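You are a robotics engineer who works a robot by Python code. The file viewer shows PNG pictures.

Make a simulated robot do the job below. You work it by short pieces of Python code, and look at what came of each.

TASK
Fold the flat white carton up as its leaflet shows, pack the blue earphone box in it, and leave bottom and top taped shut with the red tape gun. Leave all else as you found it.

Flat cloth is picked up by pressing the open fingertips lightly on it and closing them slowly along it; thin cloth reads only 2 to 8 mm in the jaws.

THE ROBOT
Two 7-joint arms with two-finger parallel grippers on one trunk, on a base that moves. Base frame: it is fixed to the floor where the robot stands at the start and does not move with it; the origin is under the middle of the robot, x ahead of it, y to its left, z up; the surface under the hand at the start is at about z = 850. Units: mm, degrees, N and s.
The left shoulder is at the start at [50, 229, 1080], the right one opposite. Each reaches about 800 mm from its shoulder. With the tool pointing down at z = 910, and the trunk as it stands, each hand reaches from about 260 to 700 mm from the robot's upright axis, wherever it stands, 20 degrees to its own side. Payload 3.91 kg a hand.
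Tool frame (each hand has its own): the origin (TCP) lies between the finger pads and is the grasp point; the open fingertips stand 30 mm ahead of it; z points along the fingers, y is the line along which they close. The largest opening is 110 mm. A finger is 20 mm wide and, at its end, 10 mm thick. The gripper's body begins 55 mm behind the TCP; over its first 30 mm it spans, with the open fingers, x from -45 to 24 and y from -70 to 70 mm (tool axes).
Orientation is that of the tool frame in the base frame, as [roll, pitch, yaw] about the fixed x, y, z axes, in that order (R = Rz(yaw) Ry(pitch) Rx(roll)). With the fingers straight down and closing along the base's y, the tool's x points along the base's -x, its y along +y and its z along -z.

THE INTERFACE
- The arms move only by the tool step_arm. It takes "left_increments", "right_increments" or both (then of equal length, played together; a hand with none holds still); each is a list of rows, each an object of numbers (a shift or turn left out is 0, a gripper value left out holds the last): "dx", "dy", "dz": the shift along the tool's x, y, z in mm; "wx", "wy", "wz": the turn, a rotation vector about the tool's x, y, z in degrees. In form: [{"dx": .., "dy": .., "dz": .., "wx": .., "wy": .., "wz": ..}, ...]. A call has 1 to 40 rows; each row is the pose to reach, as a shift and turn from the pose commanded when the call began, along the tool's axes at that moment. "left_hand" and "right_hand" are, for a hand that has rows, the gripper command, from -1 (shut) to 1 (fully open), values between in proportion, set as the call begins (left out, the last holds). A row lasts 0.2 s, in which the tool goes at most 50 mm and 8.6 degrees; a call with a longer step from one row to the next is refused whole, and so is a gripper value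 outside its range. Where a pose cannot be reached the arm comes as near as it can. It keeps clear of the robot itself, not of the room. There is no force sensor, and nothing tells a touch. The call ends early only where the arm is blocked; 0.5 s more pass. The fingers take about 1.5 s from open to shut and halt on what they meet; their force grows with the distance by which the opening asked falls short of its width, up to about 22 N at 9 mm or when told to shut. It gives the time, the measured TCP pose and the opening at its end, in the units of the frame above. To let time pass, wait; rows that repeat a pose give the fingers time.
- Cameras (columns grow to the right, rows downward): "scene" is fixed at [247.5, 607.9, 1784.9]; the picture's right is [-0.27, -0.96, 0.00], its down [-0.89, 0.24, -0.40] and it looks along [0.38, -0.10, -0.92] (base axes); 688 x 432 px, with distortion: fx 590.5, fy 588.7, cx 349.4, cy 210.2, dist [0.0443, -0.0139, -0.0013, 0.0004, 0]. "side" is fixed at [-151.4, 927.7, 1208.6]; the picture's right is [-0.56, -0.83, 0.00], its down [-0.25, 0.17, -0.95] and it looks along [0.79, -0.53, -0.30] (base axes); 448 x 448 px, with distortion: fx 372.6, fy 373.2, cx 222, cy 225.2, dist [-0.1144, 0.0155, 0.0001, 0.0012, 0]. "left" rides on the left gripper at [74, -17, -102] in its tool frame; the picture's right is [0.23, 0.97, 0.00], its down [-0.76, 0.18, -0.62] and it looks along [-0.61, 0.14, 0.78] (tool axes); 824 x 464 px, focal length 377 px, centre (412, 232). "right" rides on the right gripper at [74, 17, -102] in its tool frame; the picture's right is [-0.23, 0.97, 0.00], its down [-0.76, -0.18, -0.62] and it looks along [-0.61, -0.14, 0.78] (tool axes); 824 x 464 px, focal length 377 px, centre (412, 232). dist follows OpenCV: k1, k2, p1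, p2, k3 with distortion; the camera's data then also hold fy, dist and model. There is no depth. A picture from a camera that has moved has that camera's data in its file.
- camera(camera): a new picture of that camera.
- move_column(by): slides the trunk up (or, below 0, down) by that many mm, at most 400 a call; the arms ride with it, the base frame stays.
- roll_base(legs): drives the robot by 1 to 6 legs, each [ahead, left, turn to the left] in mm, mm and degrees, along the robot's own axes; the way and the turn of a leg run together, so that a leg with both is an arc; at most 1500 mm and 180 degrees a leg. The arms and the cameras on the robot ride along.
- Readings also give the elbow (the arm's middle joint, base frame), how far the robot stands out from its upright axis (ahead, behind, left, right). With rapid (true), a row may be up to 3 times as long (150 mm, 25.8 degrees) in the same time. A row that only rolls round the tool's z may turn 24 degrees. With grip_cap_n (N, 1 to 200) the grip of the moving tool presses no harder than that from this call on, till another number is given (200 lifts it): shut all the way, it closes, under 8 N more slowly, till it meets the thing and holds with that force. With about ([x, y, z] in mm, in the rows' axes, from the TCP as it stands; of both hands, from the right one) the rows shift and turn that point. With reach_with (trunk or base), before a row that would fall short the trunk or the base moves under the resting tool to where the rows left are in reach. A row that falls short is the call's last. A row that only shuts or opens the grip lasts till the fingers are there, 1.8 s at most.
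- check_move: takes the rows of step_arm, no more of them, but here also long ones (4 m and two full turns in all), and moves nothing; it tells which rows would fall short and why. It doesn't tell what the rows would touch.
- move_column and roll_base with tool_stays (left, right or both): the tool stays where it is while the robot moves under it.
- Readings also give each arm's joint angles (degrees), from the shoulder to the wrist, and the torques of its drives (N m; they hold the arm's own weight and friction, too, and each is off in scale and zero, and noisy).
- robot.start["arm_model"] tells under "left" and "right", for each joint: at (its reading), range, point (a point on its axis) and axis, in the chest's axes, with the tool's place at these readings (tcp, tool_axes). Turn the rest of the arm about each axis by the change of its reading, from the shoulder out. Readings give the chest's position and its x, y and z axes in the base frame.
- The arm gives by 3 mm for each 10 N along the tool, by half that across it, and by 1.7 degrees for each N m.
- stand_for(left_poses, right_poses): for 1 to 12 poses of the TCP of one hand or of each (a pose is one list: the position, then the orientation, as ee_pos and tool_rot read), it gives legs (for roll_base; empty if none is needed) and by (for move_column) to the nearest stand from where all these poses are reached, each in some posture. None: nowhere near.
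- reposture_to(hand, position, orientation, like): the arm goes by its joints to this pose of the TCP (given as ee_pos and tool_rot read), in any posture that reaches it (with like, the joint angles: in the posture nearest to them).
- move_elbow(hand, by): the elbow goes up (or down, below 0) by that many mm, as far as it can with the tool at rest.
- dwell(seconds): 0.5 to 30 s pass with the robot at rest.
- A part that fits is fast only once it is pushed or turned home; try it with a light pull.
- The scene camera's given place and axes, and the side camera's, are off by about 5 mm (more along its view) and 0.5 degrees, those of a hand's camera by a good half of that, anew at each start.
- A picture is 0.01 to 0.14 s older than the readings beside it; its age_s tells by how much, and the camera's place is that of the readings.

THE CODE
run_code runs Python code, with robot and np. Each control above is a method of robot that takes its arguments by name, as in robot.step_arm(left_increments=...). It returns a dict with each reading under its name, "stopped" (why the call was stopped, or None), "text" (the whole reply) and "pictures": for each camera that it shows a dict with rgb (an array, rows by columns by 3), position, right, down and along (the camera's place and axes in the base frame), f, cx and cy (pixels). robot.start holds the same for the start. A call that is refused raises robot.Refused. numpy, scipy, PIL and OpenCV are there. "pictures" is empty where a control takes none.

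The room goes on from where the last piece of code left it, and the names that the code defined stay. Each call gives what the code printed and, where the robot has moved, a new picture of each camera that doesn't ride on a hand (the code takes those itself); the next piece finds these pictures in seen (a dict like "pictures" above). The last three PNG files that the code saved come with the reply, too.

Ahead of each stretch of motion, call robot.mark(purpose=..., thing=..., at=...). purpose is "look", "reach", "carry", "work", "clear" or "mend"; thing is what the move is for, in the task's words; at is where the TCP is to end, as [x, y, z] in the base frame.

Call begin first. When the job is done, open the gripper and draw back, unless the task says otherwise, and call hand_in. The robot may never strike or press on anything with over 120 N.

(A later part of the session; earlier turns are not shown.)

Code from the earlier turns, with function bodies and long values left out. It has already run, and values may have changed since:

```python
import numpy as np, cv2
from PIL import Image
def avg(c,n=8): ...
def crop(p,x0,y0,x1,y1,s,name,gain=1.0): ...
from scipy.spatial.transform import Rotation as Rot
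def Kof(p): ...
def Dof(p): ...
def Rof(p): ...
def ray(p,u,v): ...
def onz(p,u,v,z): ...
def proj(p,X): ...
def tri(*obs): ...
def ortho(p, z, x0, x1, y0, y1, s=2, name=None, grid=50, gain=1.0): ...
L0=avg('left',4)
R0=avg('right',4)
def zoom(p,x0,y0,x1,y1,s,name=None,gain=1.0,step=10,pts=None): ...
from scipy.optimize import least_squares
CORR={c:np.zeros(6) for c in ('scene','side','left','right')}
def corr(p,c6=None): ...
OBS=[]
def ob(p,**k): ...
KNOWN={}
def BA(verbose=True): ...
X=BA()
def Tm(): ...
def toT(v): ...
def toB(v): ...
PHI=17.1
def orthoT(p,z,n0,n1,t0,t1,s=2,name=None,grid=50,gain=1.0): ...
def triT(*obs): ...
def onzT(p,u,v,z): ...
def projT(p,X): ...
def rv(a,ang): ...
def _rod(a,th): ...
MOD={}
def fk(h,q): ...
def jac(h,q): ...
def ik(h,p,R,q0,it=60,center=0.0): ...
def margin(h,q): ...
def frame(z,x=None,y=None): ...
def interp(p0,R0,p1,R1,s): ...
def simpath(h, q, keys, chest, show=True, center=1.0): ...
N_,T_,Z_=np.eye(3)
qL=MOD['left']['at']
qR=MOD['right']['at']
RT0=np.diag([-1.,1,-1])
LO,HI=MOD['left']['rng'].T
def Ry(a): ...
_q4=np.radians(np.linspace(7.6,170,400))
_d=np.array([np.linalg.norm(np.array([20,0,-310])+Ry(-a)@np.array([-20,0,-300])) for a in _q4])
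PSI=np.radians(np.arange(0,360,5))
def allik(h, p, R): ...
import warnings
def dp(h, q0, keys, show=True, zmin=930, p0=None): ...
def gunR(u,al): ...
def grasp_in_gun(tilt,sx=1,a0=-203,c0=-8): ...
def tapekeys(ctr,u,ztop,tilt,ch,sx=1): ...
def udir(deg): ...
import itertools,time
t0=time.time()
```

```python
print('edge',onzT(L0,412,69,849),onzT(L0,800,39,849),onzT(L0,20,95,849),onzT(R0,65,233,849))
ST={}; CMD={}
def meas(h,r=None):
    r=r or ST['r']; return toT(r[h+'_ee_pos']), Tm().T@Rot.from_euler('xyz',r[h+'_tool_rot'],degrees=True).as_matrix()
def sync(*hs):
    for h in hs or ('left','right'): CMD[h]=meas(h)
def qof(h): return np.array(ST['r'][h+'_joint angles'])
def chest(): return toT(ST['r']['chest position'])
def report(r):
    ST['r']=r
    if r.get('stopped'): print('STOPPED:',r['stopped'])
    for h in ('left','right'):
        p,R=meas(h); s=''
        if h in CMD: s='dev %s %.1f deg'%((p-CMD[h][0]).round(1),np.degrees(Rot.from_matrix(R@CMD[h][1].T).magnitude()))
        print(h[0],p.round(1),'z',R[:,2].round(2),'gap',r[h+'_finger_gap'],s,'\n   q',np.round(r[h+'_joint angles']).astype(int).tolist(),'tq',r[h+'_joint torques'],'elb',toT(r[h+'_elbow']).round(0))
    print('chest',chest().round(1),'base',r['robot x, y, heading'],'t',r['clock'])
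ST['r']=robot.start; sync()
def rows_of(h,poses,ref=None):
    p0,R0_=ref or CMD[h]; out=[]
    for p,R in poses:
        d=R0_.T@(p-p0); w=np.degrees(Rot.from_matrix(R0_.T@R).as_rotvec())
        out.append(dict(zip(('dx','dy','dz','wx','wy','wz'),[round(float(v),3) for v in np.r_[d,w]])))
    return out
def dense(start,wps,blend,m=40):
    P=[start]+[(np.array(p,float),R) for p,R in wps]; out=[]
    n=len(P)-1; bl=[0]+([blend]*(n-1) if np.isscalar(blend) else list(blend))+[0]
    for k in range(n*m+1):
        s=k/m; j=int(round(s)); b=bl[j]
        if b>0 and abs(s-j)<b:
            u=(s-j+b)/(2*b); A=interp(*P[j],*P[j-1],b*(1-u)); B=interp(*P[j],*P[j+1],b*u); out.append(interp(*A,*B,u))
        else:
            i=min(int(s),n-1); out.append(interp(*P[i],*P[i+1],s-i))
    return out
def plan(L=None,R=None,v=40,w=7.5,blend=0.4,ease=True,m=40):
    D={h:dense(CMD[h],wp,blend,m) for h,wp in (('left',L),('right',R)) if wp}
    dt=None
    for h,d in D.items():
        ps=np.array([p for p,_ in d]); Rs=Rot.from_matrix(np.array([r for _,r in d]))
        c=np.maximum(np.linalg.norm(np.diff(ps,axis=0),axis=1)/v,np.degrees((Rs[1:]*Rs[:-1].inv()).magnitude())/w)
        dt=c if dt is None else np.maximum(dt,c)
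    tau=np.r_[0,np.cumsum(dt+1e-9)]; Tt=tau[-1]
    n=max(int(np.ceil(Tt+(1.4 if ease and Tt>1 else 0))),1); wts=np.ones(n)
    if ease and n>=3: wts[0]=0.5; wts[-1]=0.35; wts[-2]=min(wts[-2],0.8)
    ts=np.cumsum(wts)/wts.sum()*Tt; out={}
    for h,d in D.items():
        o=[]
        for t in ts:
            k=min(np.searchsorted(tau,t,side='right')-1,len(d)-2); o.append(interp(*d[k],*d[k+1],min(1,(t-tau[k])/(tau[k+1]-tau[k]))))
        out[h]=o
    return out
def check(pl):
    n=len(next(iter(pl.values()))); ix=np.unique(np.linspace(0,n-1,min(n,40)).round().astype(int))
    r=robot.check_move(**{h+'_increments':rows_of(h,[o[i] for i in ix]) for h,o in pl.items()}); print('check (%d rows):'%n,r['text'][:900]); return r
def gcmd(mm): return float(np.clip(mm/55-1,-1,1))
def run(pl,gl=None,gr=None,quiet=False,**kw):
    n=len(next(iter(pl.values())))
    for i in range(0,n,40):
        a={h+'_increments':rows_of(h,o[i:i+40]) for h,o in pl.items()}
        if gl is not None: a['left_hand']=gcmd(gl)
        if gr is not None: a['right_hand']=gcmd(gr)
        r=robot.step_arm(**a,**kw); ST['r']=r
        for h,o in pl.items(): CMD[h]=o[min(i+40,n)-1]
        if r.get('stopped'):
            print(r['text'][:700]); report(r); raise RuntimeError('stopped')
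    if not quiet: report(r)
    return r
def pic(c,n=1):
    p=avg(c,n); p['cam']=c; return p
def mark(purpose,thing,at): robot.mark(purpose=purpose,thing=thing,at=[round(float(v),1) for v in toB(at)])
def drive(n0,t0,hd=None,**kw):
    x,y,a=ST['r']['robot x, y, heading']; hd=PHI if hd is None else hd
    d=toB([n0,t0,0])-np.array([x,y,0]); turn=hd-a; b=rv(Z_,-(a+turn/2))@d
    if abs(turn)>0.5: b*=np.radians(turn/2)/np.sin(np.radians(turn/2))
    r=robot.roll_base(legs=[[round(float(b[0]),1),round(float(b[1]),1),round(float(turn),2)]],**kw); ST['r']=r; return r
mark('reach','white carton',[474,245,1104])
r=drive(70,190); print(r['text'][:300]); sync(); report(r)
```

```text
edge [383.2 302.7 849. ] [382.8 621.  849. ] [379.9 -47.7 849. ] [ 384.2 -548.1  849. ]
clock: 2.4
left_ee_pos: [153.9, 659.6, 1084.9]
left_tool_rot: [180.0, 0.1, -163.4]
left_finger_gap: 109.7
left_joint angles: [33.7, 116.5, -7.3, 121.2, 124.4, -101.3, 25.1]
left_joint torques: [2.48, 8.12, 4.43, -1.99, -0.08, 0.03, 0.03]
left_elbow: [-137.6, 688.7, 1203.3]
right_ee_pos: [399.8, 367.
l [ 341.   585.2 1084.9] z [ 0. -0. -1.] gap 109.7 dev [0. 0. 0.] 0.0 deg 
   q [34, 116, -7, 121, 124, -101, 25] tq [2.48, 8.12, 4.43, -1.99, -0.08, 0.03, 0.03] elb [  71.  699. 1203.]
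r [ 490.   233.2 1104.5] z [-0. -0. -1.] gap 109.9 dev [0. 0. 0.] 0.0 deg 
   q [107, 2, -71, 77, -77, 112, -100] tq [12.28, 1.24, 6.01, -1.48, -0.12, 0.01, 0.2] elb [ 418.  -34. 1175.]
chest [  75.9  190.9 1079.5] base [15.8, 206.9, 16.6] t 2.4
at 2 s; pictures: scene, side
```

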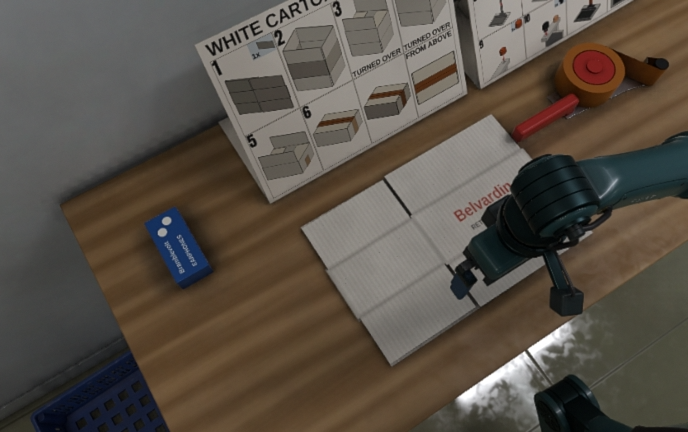

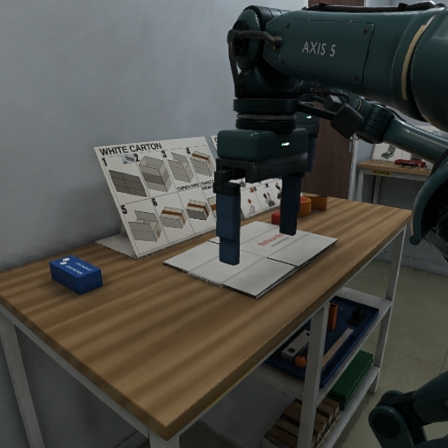

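```python
L1=pic('left',3);R1=pic('right',3)
print(ST['r']['stands out'])
def pts_on(p,name,s=1.7,X_=None):
    X_=X_ or X; im=cv2.resize(p['rgb'],None,fx=s,fy=s,interpolation=cv2.INTER_CUBIC)
    for n,v in X_.items():
        u,w=proj(corr(p),v)[0]
        if 0<u<p['rgb'].shape[1] and 0<w<p['rgb'].shape[0]:
            c=(int((u+.5)*s),int((w+.5)*s)); cv2.circle(im,c,2,(0,255,0),-1); cv2.putText(im,n,(c[0]+4,c[1]-4),0,0.4,(255,0,0),1)
    Image.fromarray(im).save(name)
pts_on(L1,'a.png');pts_on(R1,'b.png')
RdT=frame(-Z_,x=T_)
pl=plan(L=[((560,470,1020),frame(-Z_,x=T_-0.4*N_)),((613,416,935),RdT)],R=[((590,20,1050),frame(-Z_,x=T_-0.4*N_)),((613,-44,965),RdT)])
r=check(pl)
```

```text
[459.0, 295.0, 579.0, 295.0]
check (14 rows): every row is in reach
at 2 s; pictures: scene, side, a.png, b.png
```

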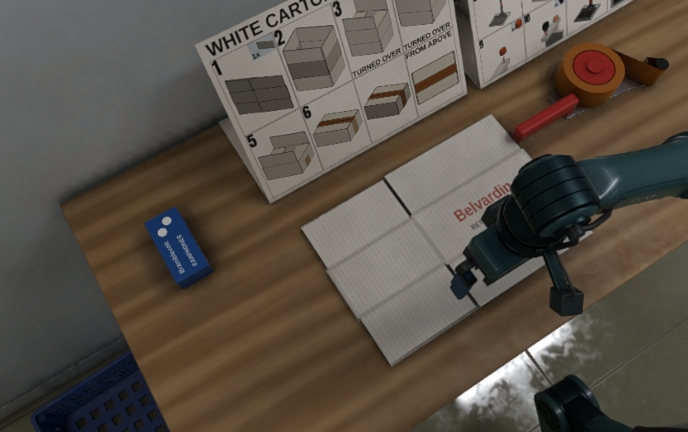

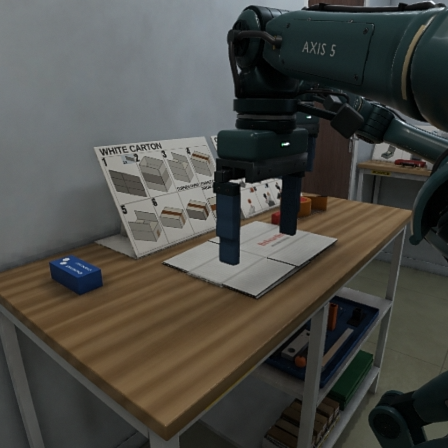

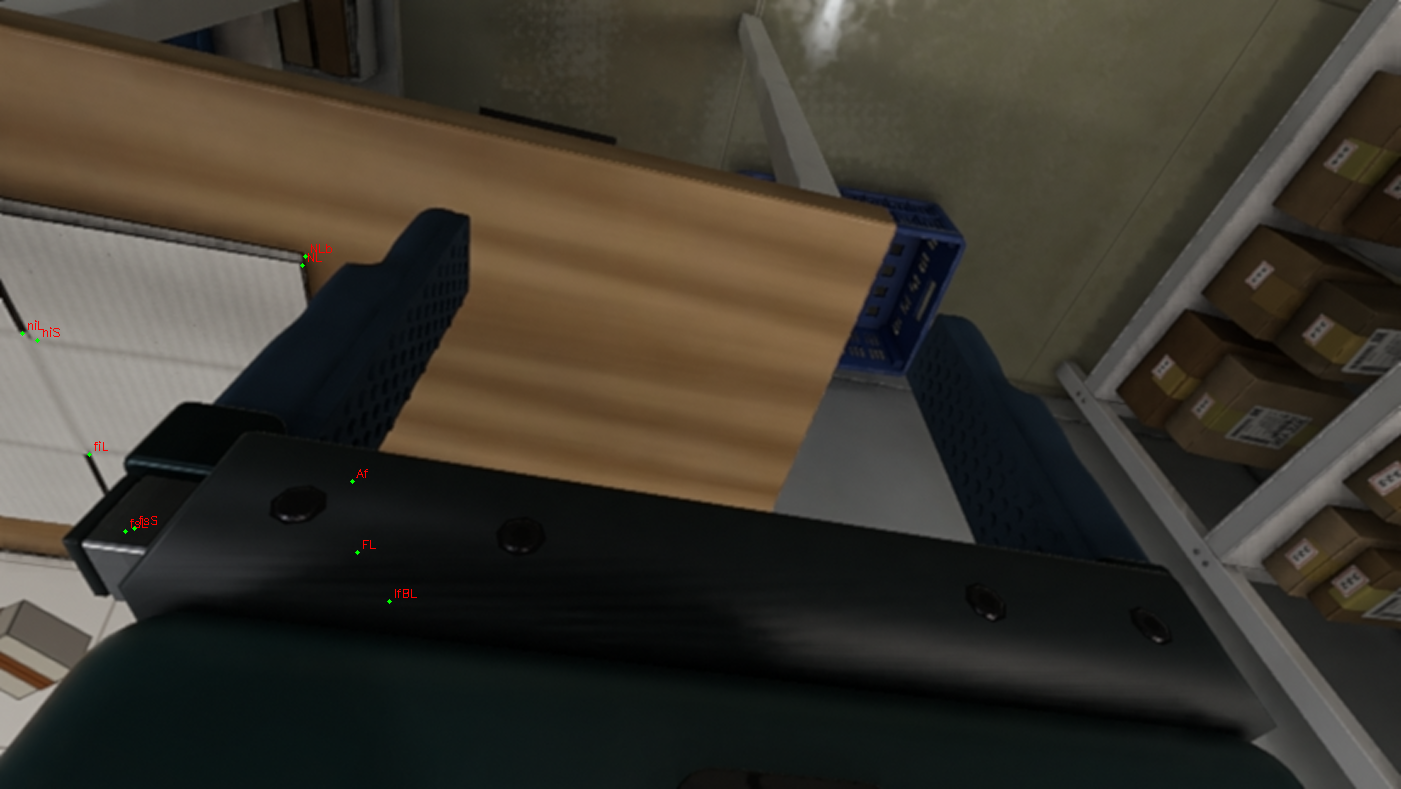

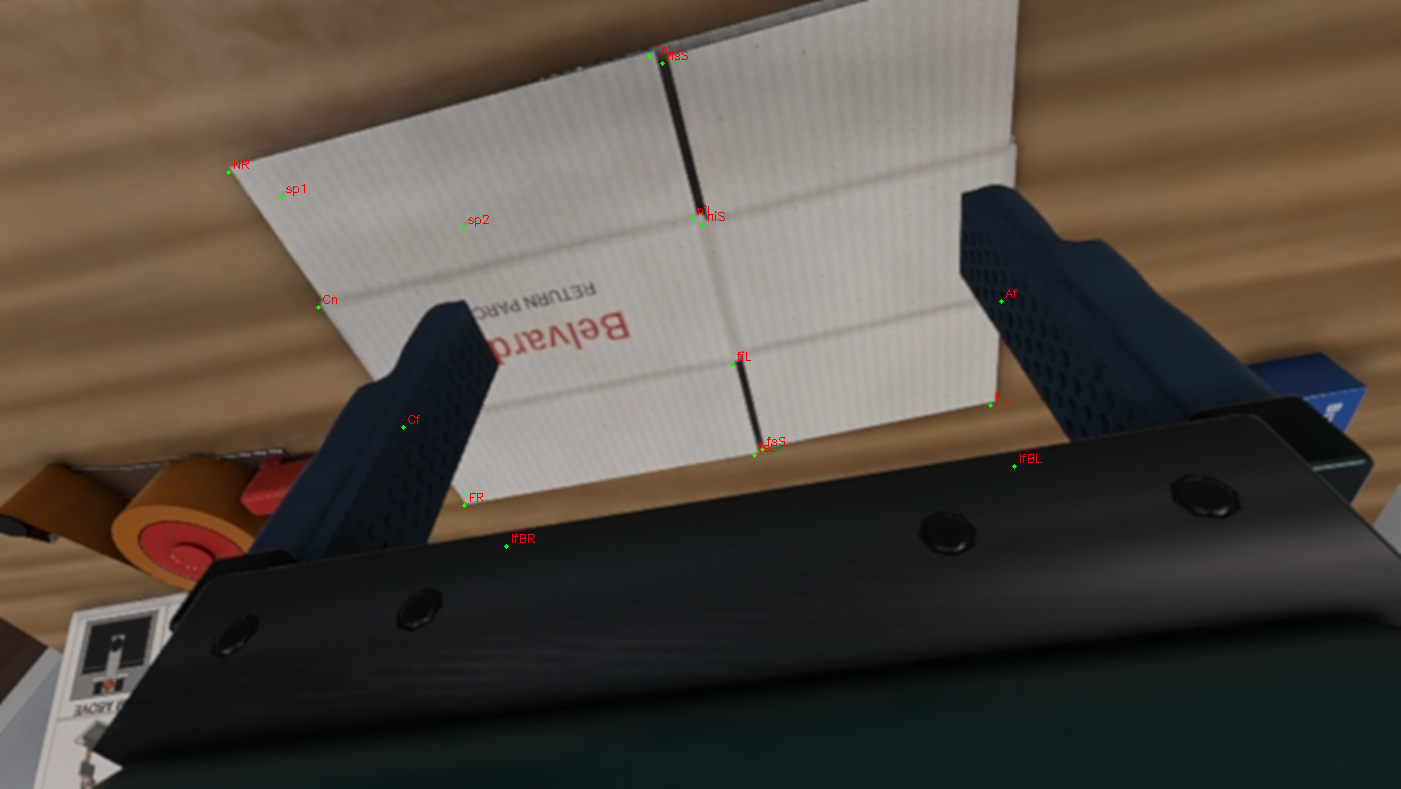

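```python
mark('reach','white carton',[613,416,935])
r=run(pl,gl=44,gr=44)
L2=pic('left',3);R2=pic('right',3)
pts_on(L2,'a.png');pts_on(R2,'b.png')
```

```text
l [613.5 416.5 934.3] z [ 0. -0. -1.] gap 44.0 dev [ 0.5  0.5 -0.7] 0.2 deg 
   q [-61, 147, 51, 81, 118, -74, -54] tq [14.64, 1.9, 4.71, -1.58, -0.05, 0.04, 0.05] elb [ 368.  573. 1200.]
r [612.4 -42.2 966.4] z [ 0. -0. -1.] gap 44.1 dev [-0.6  1.8  1.4] 0.2 deg 
   q [107, 38, -103, 80, -77, 90, -51] tq [14.24, -2.01, 6.39, -2.05, -0.16, 0.12, 0.19] elb [ 369. -217. 1151.]
chest [  75.3  190.5 1080.7] base [15.8, 207.2, 16.6] t 6.3
at 6 s; pictures: scene, side, a.png, b.png
```

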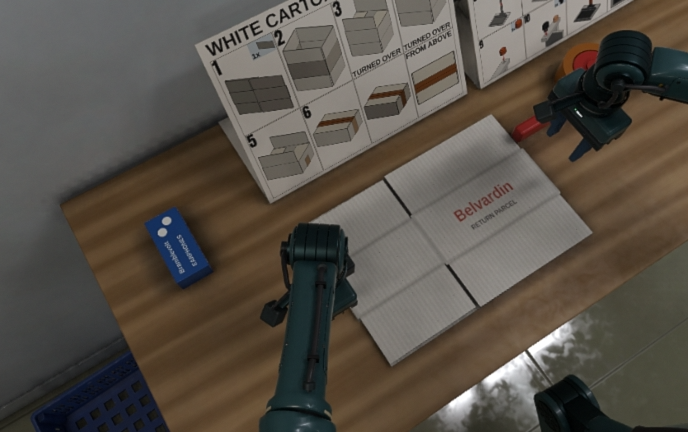

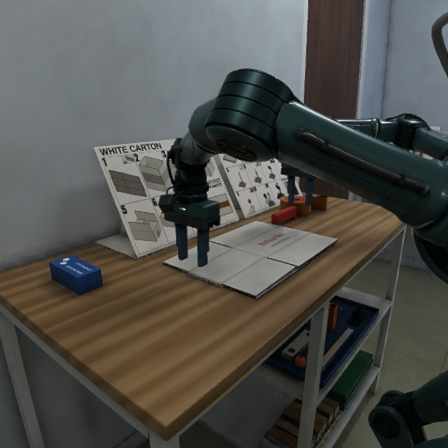

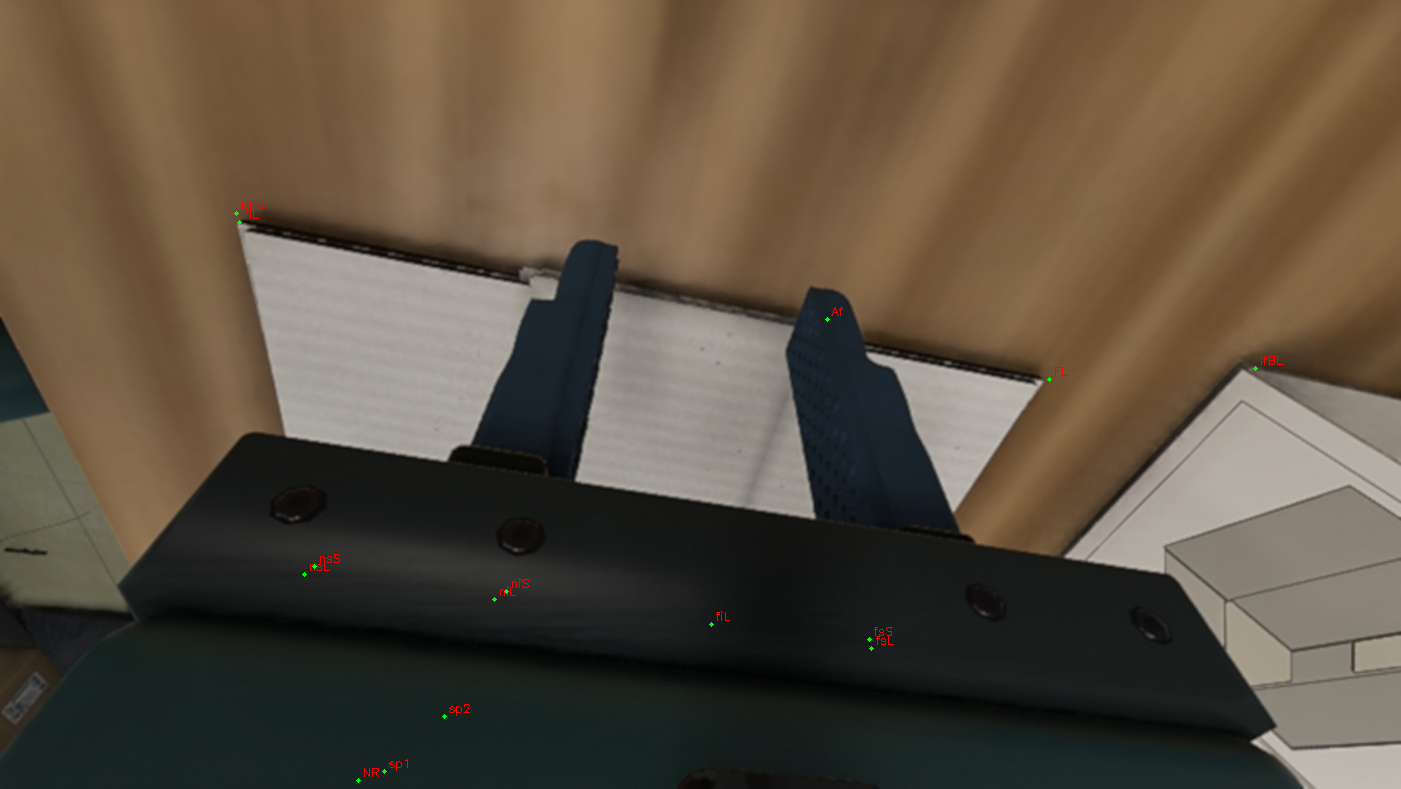

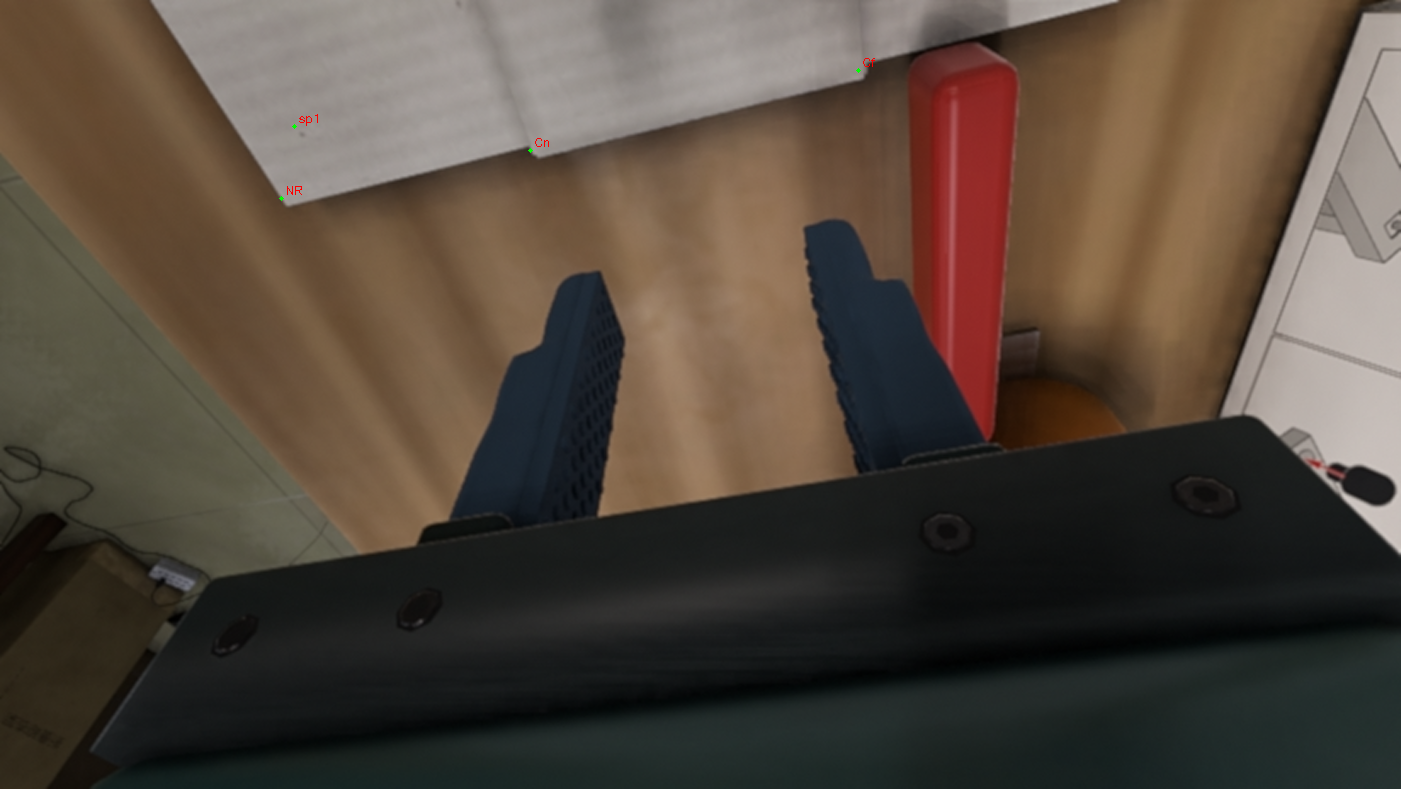

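```python
zoom(L2,120,110,340,190,6,'a.png',1.3)
zoom(L2,440,170,760,260,4.5,'b.png',1.3)
zoom(R2,150,10,620,140,3,'c.png',1.2,20)
def Lpose(th,tA=403.):
    tilt=np.interp(th,[0,25,60,110],[0,0,20,42]); R=rv(N_,-tilt)@RdT   # top leans to the left
    zl=850.5; low=R@np.array([10,0,30.]); lead=R@np.array([-10,0,30.])
    return np.array([613,tA-lead[1],zl-low[2]]),R
def Rpose(th,tA=403.,ov=3,lead=3):
    a=np.radians(th); t=tA-241-171*np.cos(a)-4*np.sin(a)+ov
    z=851+171*(np.sin(a)-np.sin(np.radians(2)))+lead*min(1,(th-2)/5)-np.interp(th,[60,90],[0,10])
    return np.array([613,t-10,z+30]),RdT
print(Lpose(110))
ths=[2,10,25,45,60,75,90,105]
pl=plan(L=[Lpose(t) for t in ths],R=[Rpose(t) for t in ths]); r=check(pl)
ch=chest()
def jpath(h,q0,q1,ch,n=8):
    for s in np.linspace(0,1,n+1):
        p,R,pts,_=fk(h,q0+(np.array(q1)-q0)*s); print('  %.2f'%s,(p+ch).round(0),R[:,2].round(2),'elb',(pts[3]+ch).round(0))
Q,E=allik('left',CMD['left'][0]-ch,RdT); 
for q,e in list(zip(Q,E))[::4]: print(q.round(0),(e+ch).round(0))
```

```text
(array([613.        , 430.50536645, 879.48565083]), array([[ 0.        ,  1.        ,  0.        ],
       [ 0.74314483,  0.        , -0.66913061],
       [-0.66913061,  0.        , -0.74314483]]))
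check (11 rows): every row is in reach
[  73.   33.  -53.   81.   70. -113.  -51.] [ 385.  576. 1012.]
[  87.   39.  -77.   81.   86. -101.  -48.] [ 380.  598. 1071.]
[ 103.   39. -103.   81.  101.  -87.  -49.] [ 374.  598. 1134.]
[ 118.   33. -126.   81.  117.  -75.  -53.] [ 368.  576. 1194.]
[ 128.   24. -147.   81.  135.  -64.  -61.] [ 364.  536. 1243.]
[ 83.  38. -71.  81. -98. 104. 131.] [ 381.  594. 1056.]
[ 99.  39. -96.  81. -83.  91. 132.] [ 375.  600. 1119.]
[ 114.   35. -121.   81.  -68.   78.  128.] [ 370.  584. 1180.]
[ 125.   27. -142.   81.  -50.   67.  121.] [ 365.  548. 1232.]
[-66. 145.  59.  81. -68.  78. 128.] [ 370.  584. 1180.]
at 6 s; pictures: scene, side, a.png, b.png, c.png
```

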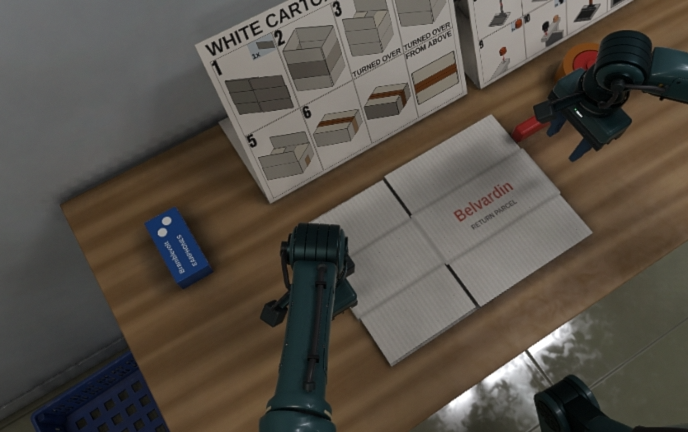

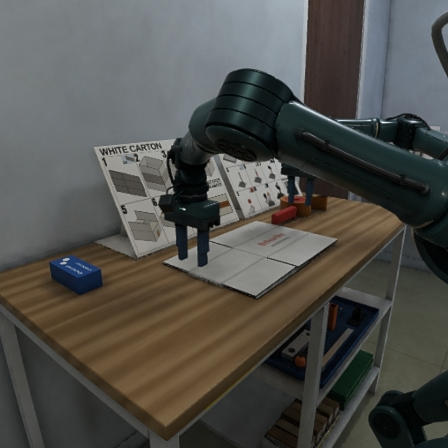

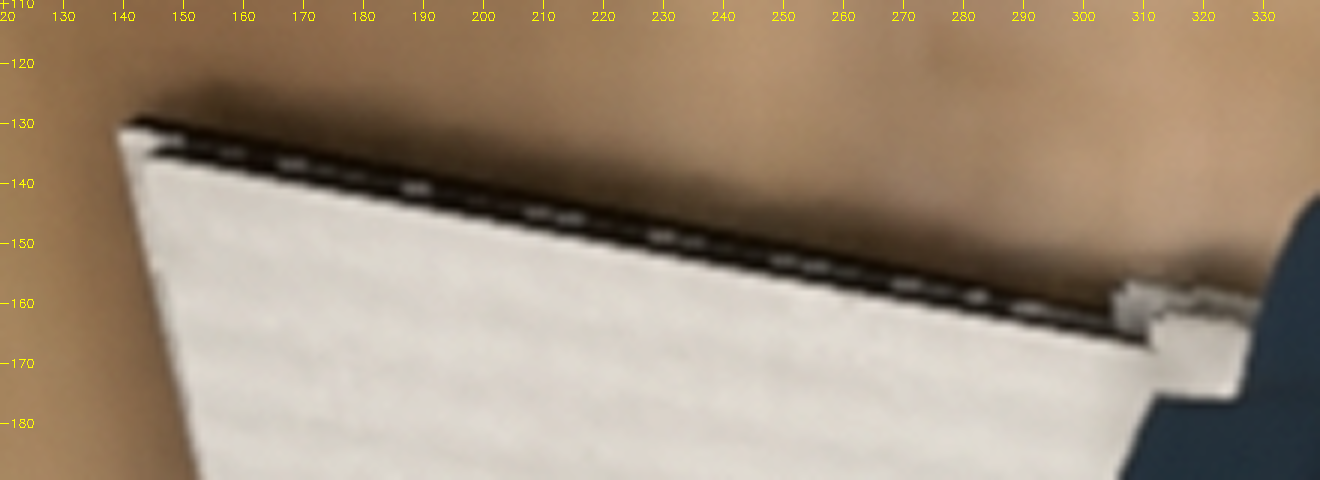

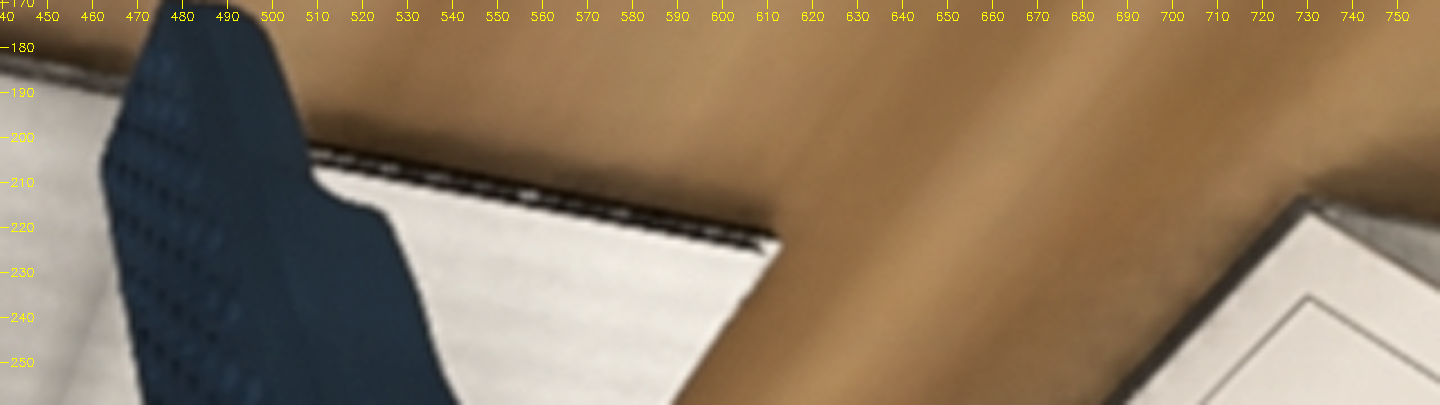

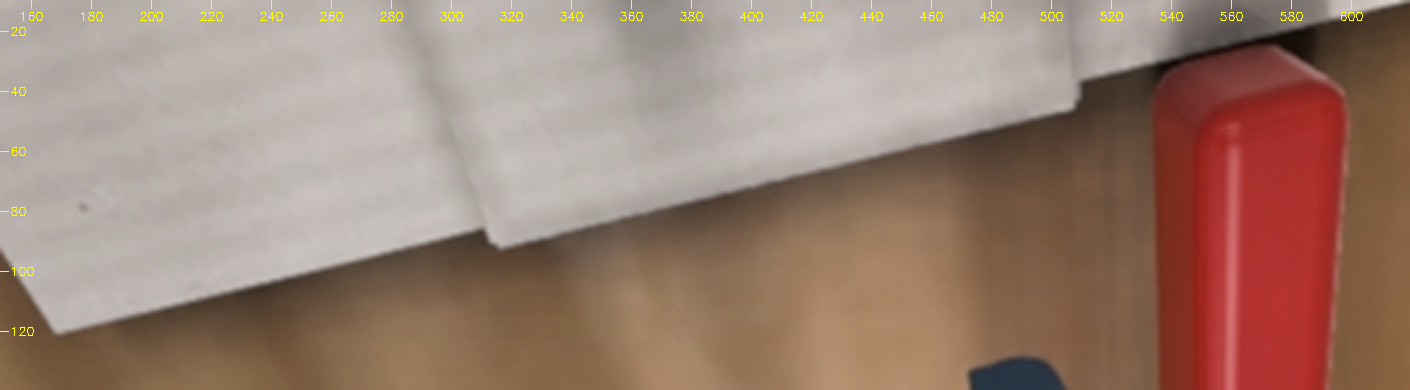

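```python
def patches(p,names,name,r=12,s=10,X_=None):
    X_=X_ or X; ims=[]
    for n in names:
        u,v=proj(corr(p),X_[n])[0]; im=zoom(p,round(u)-r,round(v)-r,round(u)+r,round(v)+r,s,None,1.2,5,[(u,v)])
        c=np.zeros((2*r*s+4,2*r*s+4,3),np.uint8); c[:im.shape[0],:im.shape[1]]=im; cv2.putText(c,n,(60,2*r*s-10),0,0.7,(255,0,0),2); ims.append(c)
    while len(ims)%5: ims.append(np.zeros_like(ims[0]))
    Image.fromarray(np.vstack([np.hstack(ims[i:i+5]) for i in range(0,len(ims),5)])).save(name)
patches(R1,['NR','Cn','sp1','sp2','FR','FL','nsL','nsS','niL','niS','fiL','fsL','fsS'],'a.png')
patches(L1,['NL','NLb','niL','niS','fiL'],'b.png')
```

```text
at 6 s; pictures: a.png, b.png
```

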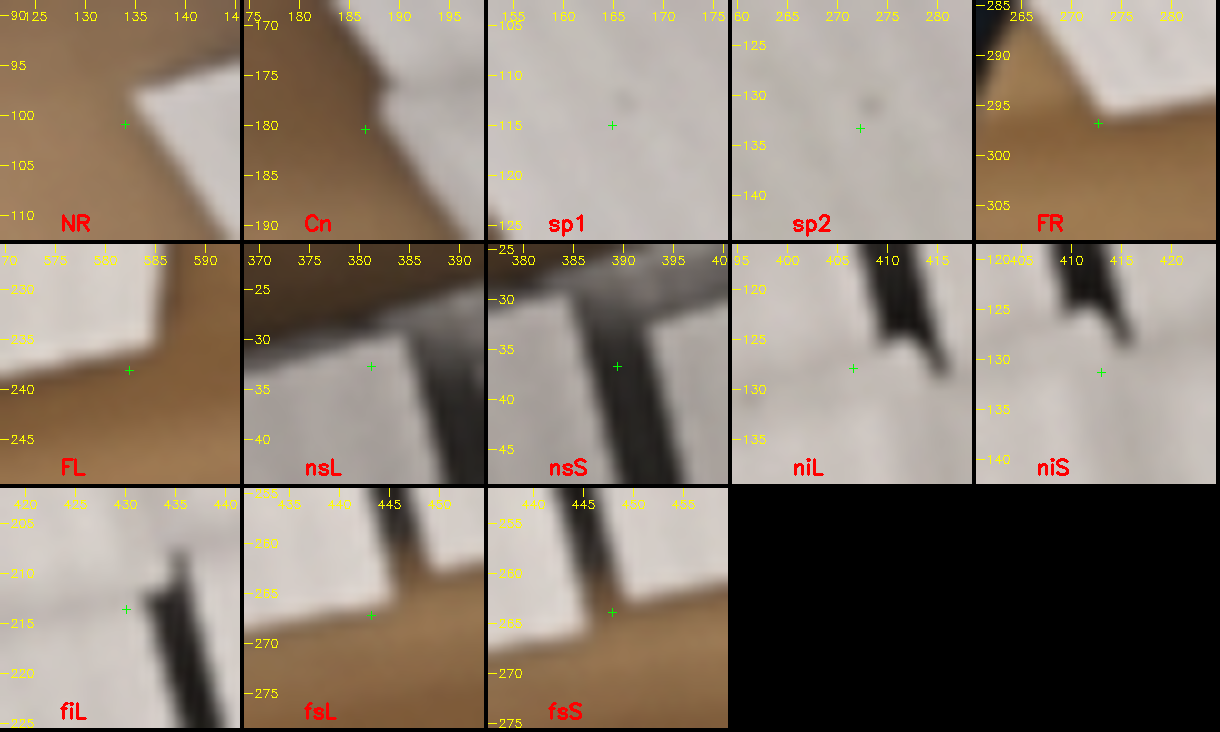

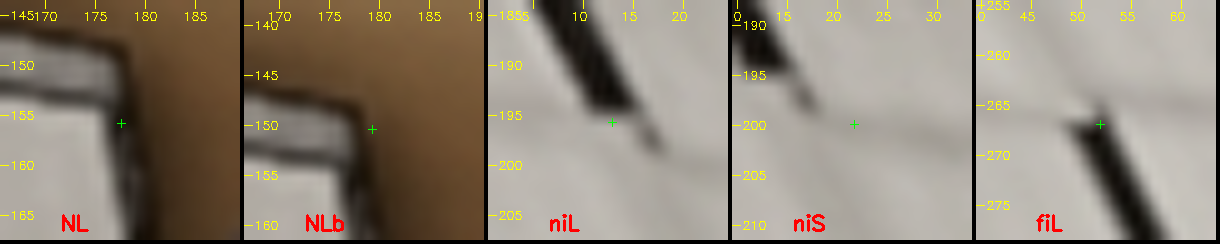

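```python
ob(R1,NR=(134.6,97.8),Cn=(187.8,178),sp1=(166.2,112.7),sp2=(273.4,130.9),FR=(273.2,296.3),FL=(585,235.8),nsL=(384.6,29.4),nsS=(392.4,32.6),niL=(409.3,125.7),niS=(416,128.7),fiL=(431.6,212),fsL=(445.6,266),fsS=(449.4,263))
ob(L1,NL=(176,154.2),NLb=(177.4,149.7),niL=(11,194.7),niS=(18,199),fiL=(48.6,266.8))
ob(L2,NL=(143.6,135.3),NLb=(139,130.3),FL=(609,225.6),FLb=(613.3,223.6))
ob(R2,NR=(168.3,120.7),Cn=(315.5,92.3),Cf=(508,46),sp1=(177.3,78.5))
KNOWN['FLb']=(toB([748,383,852]),np.array([50,50,1.]))
X=BA()
for n,v in X.items(): print(n,toT(v).round(1))
print('A edge',onzT(L2,318,161.5,855),onzT(L2,450,187,855),'table contact',onzT(L2,142,128.7,849),onzT(L2,142,128.7,850))
```

```text
scene [ 0.89 -0.59  0.21  1.86  7.1  -3.04]
side [ 0.2  -0.33  0.19  4.23  1.43 -2.79]
left [-0.25 -0.29 -0.16 -4.7  -0.78 -3.97]
right [ 0.1  -0.34  0.17 -2.94  1.04  1.78]
rms 0.7340311664407096
 res NR left [-1.8 -0.6]
 res NL left [1.3 0.4]
 res NLb left [ 1.3 -0.2]
Af [658.8 386.7 854.5]
Cf [663.2 -26.  860.4]
Cn [559.8 -26.1 861.2]
FL [740.4 383.4 858.8]
FLb [747.7 381.2 852. ]
FR [746.  -19.9 864. ]
NL [477.9 380.2 855.5]
NLb [474.1 380.5 852. ]
NR [474.2 -21.9 863.4]
fiL [660.6 213.2 863.2]
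fsL [744.8 213.2 864.2]
fsS [741.4 219.6 863.6]
lfBL [809.9 403.3 857. ]
lfBR [807.7 -13.3 857.5]
lfTL [ 959.2  403.4 1114.7]
niL [557.  212.4 863.3]
niS [560.8 218.2 864.3]
nsL [472.8 212.5 864.3]
nsS [476.9 218.1 863.7]
sp1 [492.6  -2.7 863.1]
sp2 [532.3  85.3 862.5]
A edge [566.2 385.1 855. ] [640.2 385.6 855. ] table contact [474.1 380.2 849. ] [474.7 380.8 850. ]
at 6 s; pictures: none, as the robot has not moved
```

```python
for p in (L0,R0): p['stand']=0
for p in (L1,R1,L2,R2): p['stand']=1
CUR=1
SOFF={0:np.zeros(3),1:np.zeros(3)}
def corr(p,c6=None,so=None,pp=None):
    c6=CORR[p['cam']] if c6 is None else c6
    if pp is not None: c6=c6+pp
    R=Rof(p); U,_,Vt=np.linalg.svd(R); R=U@Vt
    R2=Rot.from_rotvec(np.radians(c6[:3])).as_matrix()@R; pos=np.array(p['position'],float)+R.T@c6[3:]
    if 'stand' in p:
        so=SOFF.get(p['stand'],np.zeros(3)) if so is None else so
        Rz=rv(Z_,so[2]); c=np.array([500,350,0.]); pos=Rz@(pos-c)+c+[so[0],so[1],0]; R2=R2@Rz.T
    q=dict(p); q['right'],q['down'],q['along']=R2; q['position']=pos; return q
def BA(verbose=True,ssig=(4,4,0.4)):
    names=sorted({n for n,_,_ in OBS}); cams=list(CORR)
    X0=[]
    for n in names:
        o=[(corr(p),*uv) for m,p,uv in OBS if m==n]
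        X0.append(KNOWN[n][0] if n in KNOWN else tri(*o)[0])
    pics={}
    for n,p,uv in OBS: pics.setdefault(id(p),(p,[],[])); pics[id(p)][1].append(names.index(n)); pics[id(p)][2].append(uv)
    hp=[k for k,v in pics.items() if 'stand' in v[0]]; sts=sorted({pics[k][0]['stand'] for k in hp}-{CUR})
    o1=24;o2=o1+3*len(sts);o3=o2+6*len(hp)
    x0=np.concatenate([np.concatenate([CORR[c] for c in cams]),np.zeros(o3-o1),np.ravel(X0)])
    sig={'scene':[.5]*3+[4,4,7],'side':[.5]*3+[4,4,7],'left':[.3]*3+[2,2,3],'right':[.3]*3+[2,2,3]}
    def res(x):
        X=x[o3:].reshape(-1,3); r=[]
        for k,(p,ix,uv) in pics.items():
            i=cams.index(p['cam']); so=pp=None
            if k in hp:
                so=x[o1+3*sts.index(p['stand']):][:3] if p['stand'] in sts else np.zeros(3); pp=x[o2+6*hp.index(k):][:6]
            r.append(((proj(corr(p,x[6*i:6*i+6],so,pp),X[ix])-np.array(uv))/0.5).ravel())
        for i,c in enumerate(cams): r.append(x[6*i:6*i+6]/sig[c])
        r.append(x[o1:o2]/np.tile(ssig,len(sts))); r.append(x[o2:o3]/np.tile([.06]*3+[.4]*3,len(hp)))
        for n,(K,s) in KNOWN.items():
            if n in names: r.append((X[names.index(n)]-K)/s)
        return np.concatenate(r)
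    s=least_squares(res,x0,loss='soft_l1',f_scale=2)
    for i,c in enumerate(cams): CORR[c]=s.x[6*i:6*i+6]
    for i,k in enumerate(sts): SOFF[k]=s.x[o1+3*i:][:3]
    SOFF[CUR]=np.zeros(3)
    X=dict(zip(names,s.x[o3:].reshape(-1,3)))
    if verbose:
        for c in cams: print(c,CORR[c].round(2))
        print('rms',np.sqrt(np.mean(s.fun**2)),'stands',{k:v.round(2) for k,v in SOFF.items()}); print(s.x[o2:o3].reshape(-1,6).round(2))
    return X
X=BA()
for n,v in X.items(): print(n,toT(v).round(1))
print('A edge',onzT(L2,318,161.5,855),onzT(L2,450,187,855),'table contact',onzT(L2,142,128.7,849),onzT(L2,142,128.7,850))
```

```text
scene [ 0.83 -0.71  0.03  0.55  6.2  -3.01]
side [ 0.23 -0.47  0.25  1.87  1.24 -1.29]
left [-0.14  0.03 -0.22 -2.61 -0.45 -3.56]
right [ 0.09 -0.13  0.05 -2.59  1.68  4.14]
rms 0.49030734096322615 stands {0: array([-0.64,  0.15, -0.04]), 1: array([0., 0., 0.])}
[[-0.01 -0.07 -0.01  0.33 -0.06 -0.14]
 [-0.    0.08  0.   -0.36 -0.03  0.  ]
 [ 0.02  0.07  0.02 -0.51  0.15  0.08]
 [-0.   -0.09 -0.02  0.33  0.    0.26]
 [-0.    0.01  0.01 -0.06  0.01 -0.33]
 [ 0.   -0.01 -0.    0.04 -0.03  0.12]]
Af [660.5 385.2 854. ]
Cf [662.2 -27.4 861.2]
Cn [559.8 -27.2 861.7]
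FL [743.5 380.8 856.2]
FLb [748.6 380.3 852. ]
FR [747.  -23.1 862.7]
NL [478.7 380.1 855.7]
NLb [474.8 380.4 852.2]
NR [474.5 -23.  863.4]
fiL [662.1 211.3 862.4]
fsL [745.9 210.9 863.4]
fsS [742.3 217.  863. ]
lfBL [812.4 401.1 855.3]
lfBR [808.9 -16.6 856.1]
lfTL [ 962.4  400.9 1113.2]
niL [558.4 210.9 862.5]
niS [562.6 216.3 862.8]
nsL [474.3 210.9 862.7]
nsS [478.4 216.5 862.2]
sp1 [492.9  -4.  863.3]
sp2 [532.8  83.9 862.8]
A edge [567.2 384.5 855. ] [641.4 384.9 855. ] table contact [474.8 379.8 849. ] [475.4 380.4 850. ]
at 6 s; pictures: none, as the robot has not moved
```

```python
NC=610.5; TA=400.
def Lpose(th,tA=TA):
    tilt=np.interp(th,[0,25,60,110],[0,0,20,42]); R=rv(N_,-tilt)@RdT
    zl=851; low=R@np.array([10,0,30.]); lead=R@np.array([-10,0,30.])
    return np.array([NC,tA-lead[1],zl-low[2]]),R
def Rpose(th,tA=TA,ov=3,lead=3):
    a=np.radians(th); t=tA-241-171*np.cos(a)-4*np.sin(a)+ov
    z=851+171*(np.sin(a)-np.sin(np.radians(2)))+lead*min(1,(th-2)/5)-np.interp(th,[60,90],[0,10])
    return np.array([NC,t-10,z+30]),RdT
mark('reach','white carton',Lpose(2)[0])
pl=plan(L=[Lpose(2)],R=[((NC,-46,882),RdT)],v=25); run(pl)
mark('work','white carton',Rpose(2)[0])
pl=plan(R=[Rpose(2)],v=9); run(pl)
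L3=pic('left',2);R3=pic('right',2)
Image.fromarray(L3['rgb']).save('a.png');Image.fromarray(R3['rgb']).save('b.png')
```

```text
l [608.5 410.8 880.6] z [ 0. -0. -1.] gap 44.0 dev [-2.   0.8 -0.4] 0.2 deg 
   q [-66, 147, 50, 83, 115, -68, -51] tq [14.85, 1.26, 4.84, -1.34, -0.08, -0.03, -0.06] elb [ 380.  573. 1177.]
r [611.8 -47.6 881.1] z [ 0. -0. -1.] gap 44.1 dev [ 1.3 -1.6 -0.9] 0.2 deg 
   q [99, 40, -106, 82, -82, 82, -50] tq [13.72, -1.87, 6.26, -1.89, -0.12, 0.08, 0.15] elb [ 373. -222. 1114.]
chest [  74.8  190.3 1079. ] base [15.8, 207.2, 16.6] t 7.9
l [608.4 411.  880.5] z [ 0. -0. -1.] gap 44.0 dev [-2.1  1.  -0.5] 0.2 deg 
   q [-66, 147, 50, 83, 115, -68, -51] tq [15.66, 1.46, 4.77, -1.38, -0.02, -0.02, 0.0] elb [ 383.  575. 1175.]
r [611.1 -18.9 880.3] z [-0. -0. -1.] gap 44.1 dev [ 0.6  0.1 -0.7] 0.1 deg 
   q [99, 36, -106, 82, -81, 81, -47] tq [13.64, -1.71, 6.62, -1.92, -0.05, 0.07, 0.21] elb [ 378. -208. 1116.]
chest [  76.1  192.1 1080. ] base [15.8, 207.2, 16.6] t 9.2
at 9 s; pictures: scene, side, a.png, b.png
```

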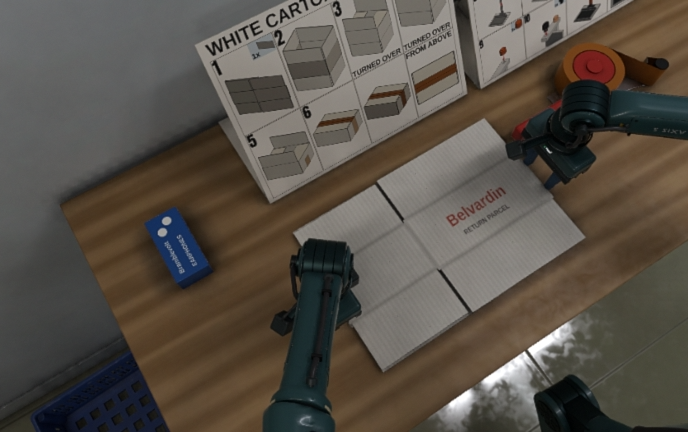

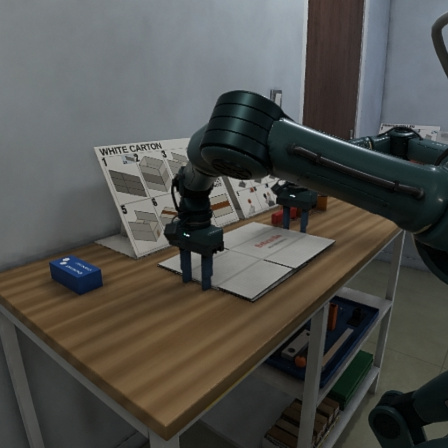

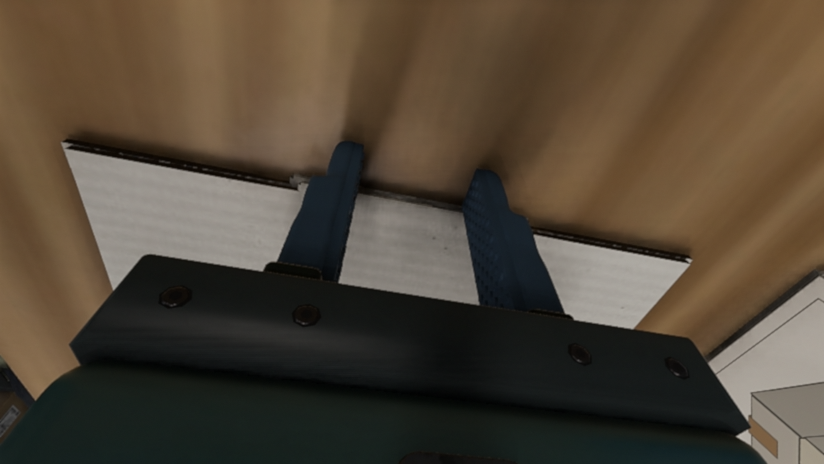

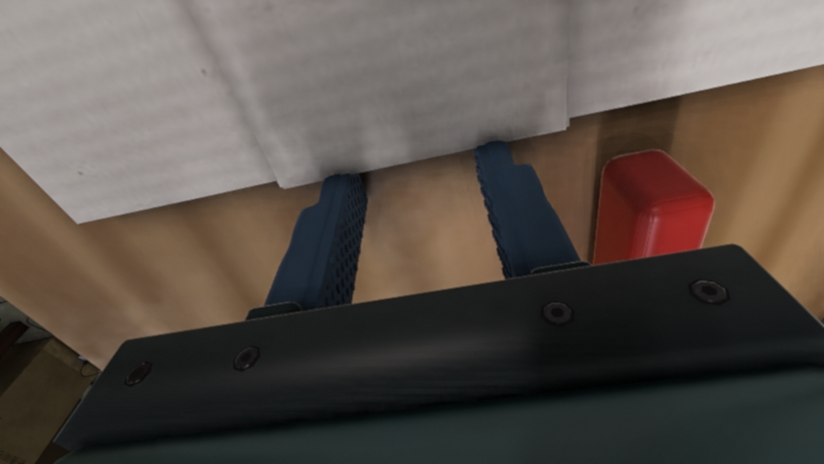

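```python
def pic(c,n=1):
    p=avg(c,n); p['cam']=c
    if c in('left','right'): p['stand']=CUR
    return p
L3['stand']=R3['stand']=1
def fingerpts(h,z=30):
    p,R=meas(h); g=ST['r'][h+'_finger_gap']/2
    return np.array([p+R@np.array([x,s*y,z]) for s in (-1,1) for x in (-10,10) for y in (g,g+10)])
zoom(L3,280,120,560,260,5,'a.png',1.6,20,projT(L3,fingerpts('left')))
zoom(R3,260,100,590,240,4.3,'b.png',1.6,20,projT(R3,fingerpts('right')))
print('NL',onzT(L3,66,149,855.7),'FL',onzT(L3,686,263,856),'NR',onzT(R3,77,223,862.5),'Cn',onzT(R3,281,188,862),'Cf',onzT(R3,565,130,862))
```

```text
NL [475.9 395.3 855.7] FL [739.8 396.3 856. ] NR [474.7  -6.9 862.5] Cn [560.2 -10.4 862. ] Cf [662.6 -10.7 862. ]
at 9 s; pictures: a.png, b.png
```

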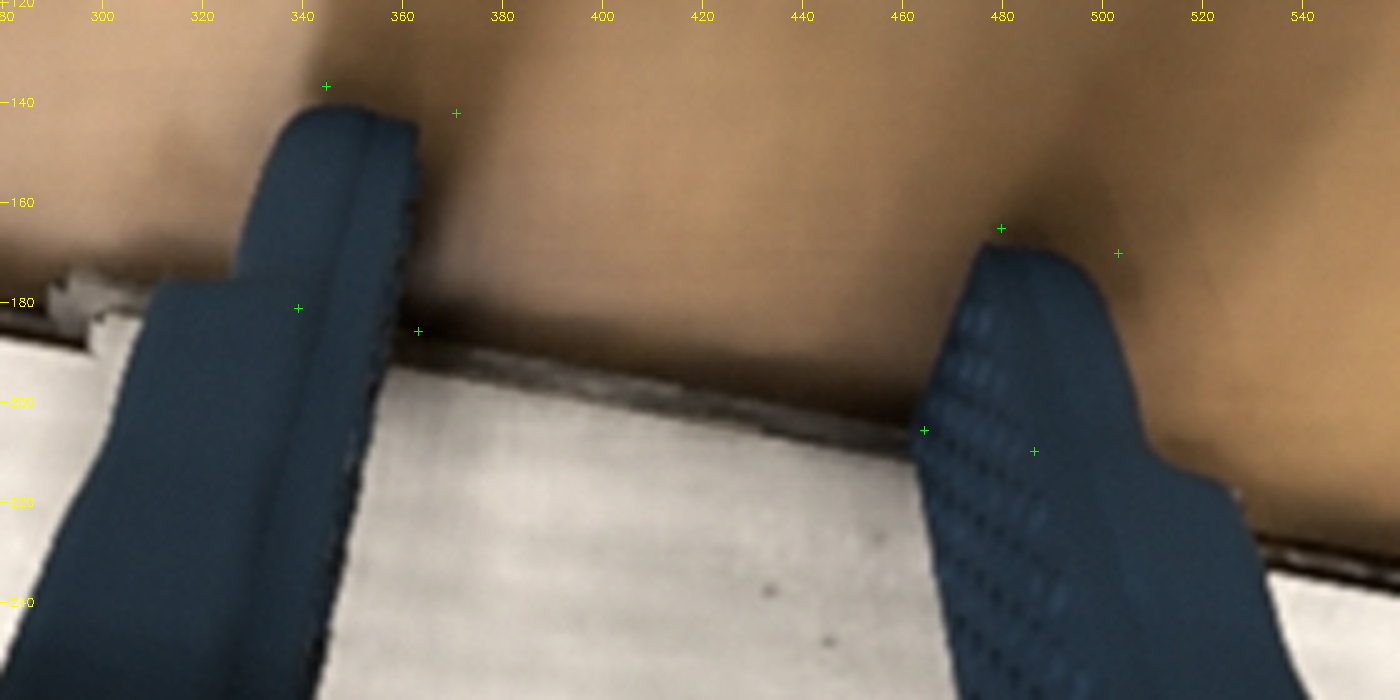

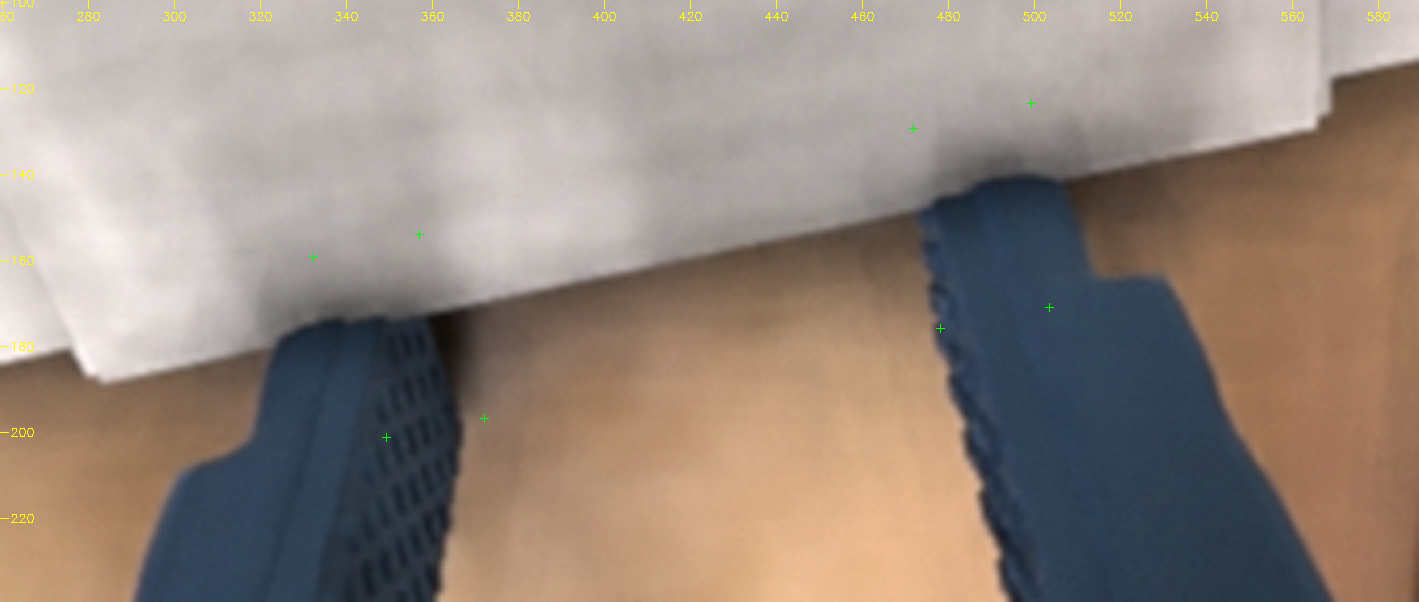

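```python
def toolpic(p,h):
    # camera data of picture p re-expressed so that points are given in the tool frame
    s=-1 if h=='left' else 1; q=dict(rgb=p['rgb'],f=p['f'],cx=p['cx'],cy=p['cy'],cam=h)
    pr=L0 if h=='left' else R0; r=robot.start; Rt=Rot.from_euler('xyz',r[h+'_tool_rot'],degrees=True).as_matrix()
    q['position']=Rt.T@(pr['position']-np.array(r[h+'_ee_pos'])); q['right'],q['down'],q['along']=Rof(pr)@Rt; return q
ims=[]
for h,p,g in (('left',L1,109.7),('left',L2,44),('right',R1,109.9),('right',R2,44.1)):
    q=toolpic(p,h); row=[]
    if g>100: print(q['position'].round(2))
    for s in (-1,1):
        uv=proj(q,[[x,s*g/2,30] for x in (-10,10)]); c=uv.mean(0).round()
        row.append(zoom(p,c[0]-30,c[1]-32,c[0]+30,c[1]+32,6,None,2.2,10,uv))
    ims.append(np.hstack(row))
Image.fromarray(np.vstack([np.hstack(ims[:2]),np.hstack(ims[2:])])).save('a.png')
```

```text
[  74.   -16.5 -102.5]
[  73.7   17.5 -102.5]
at 9 s; pictures: a.png
```

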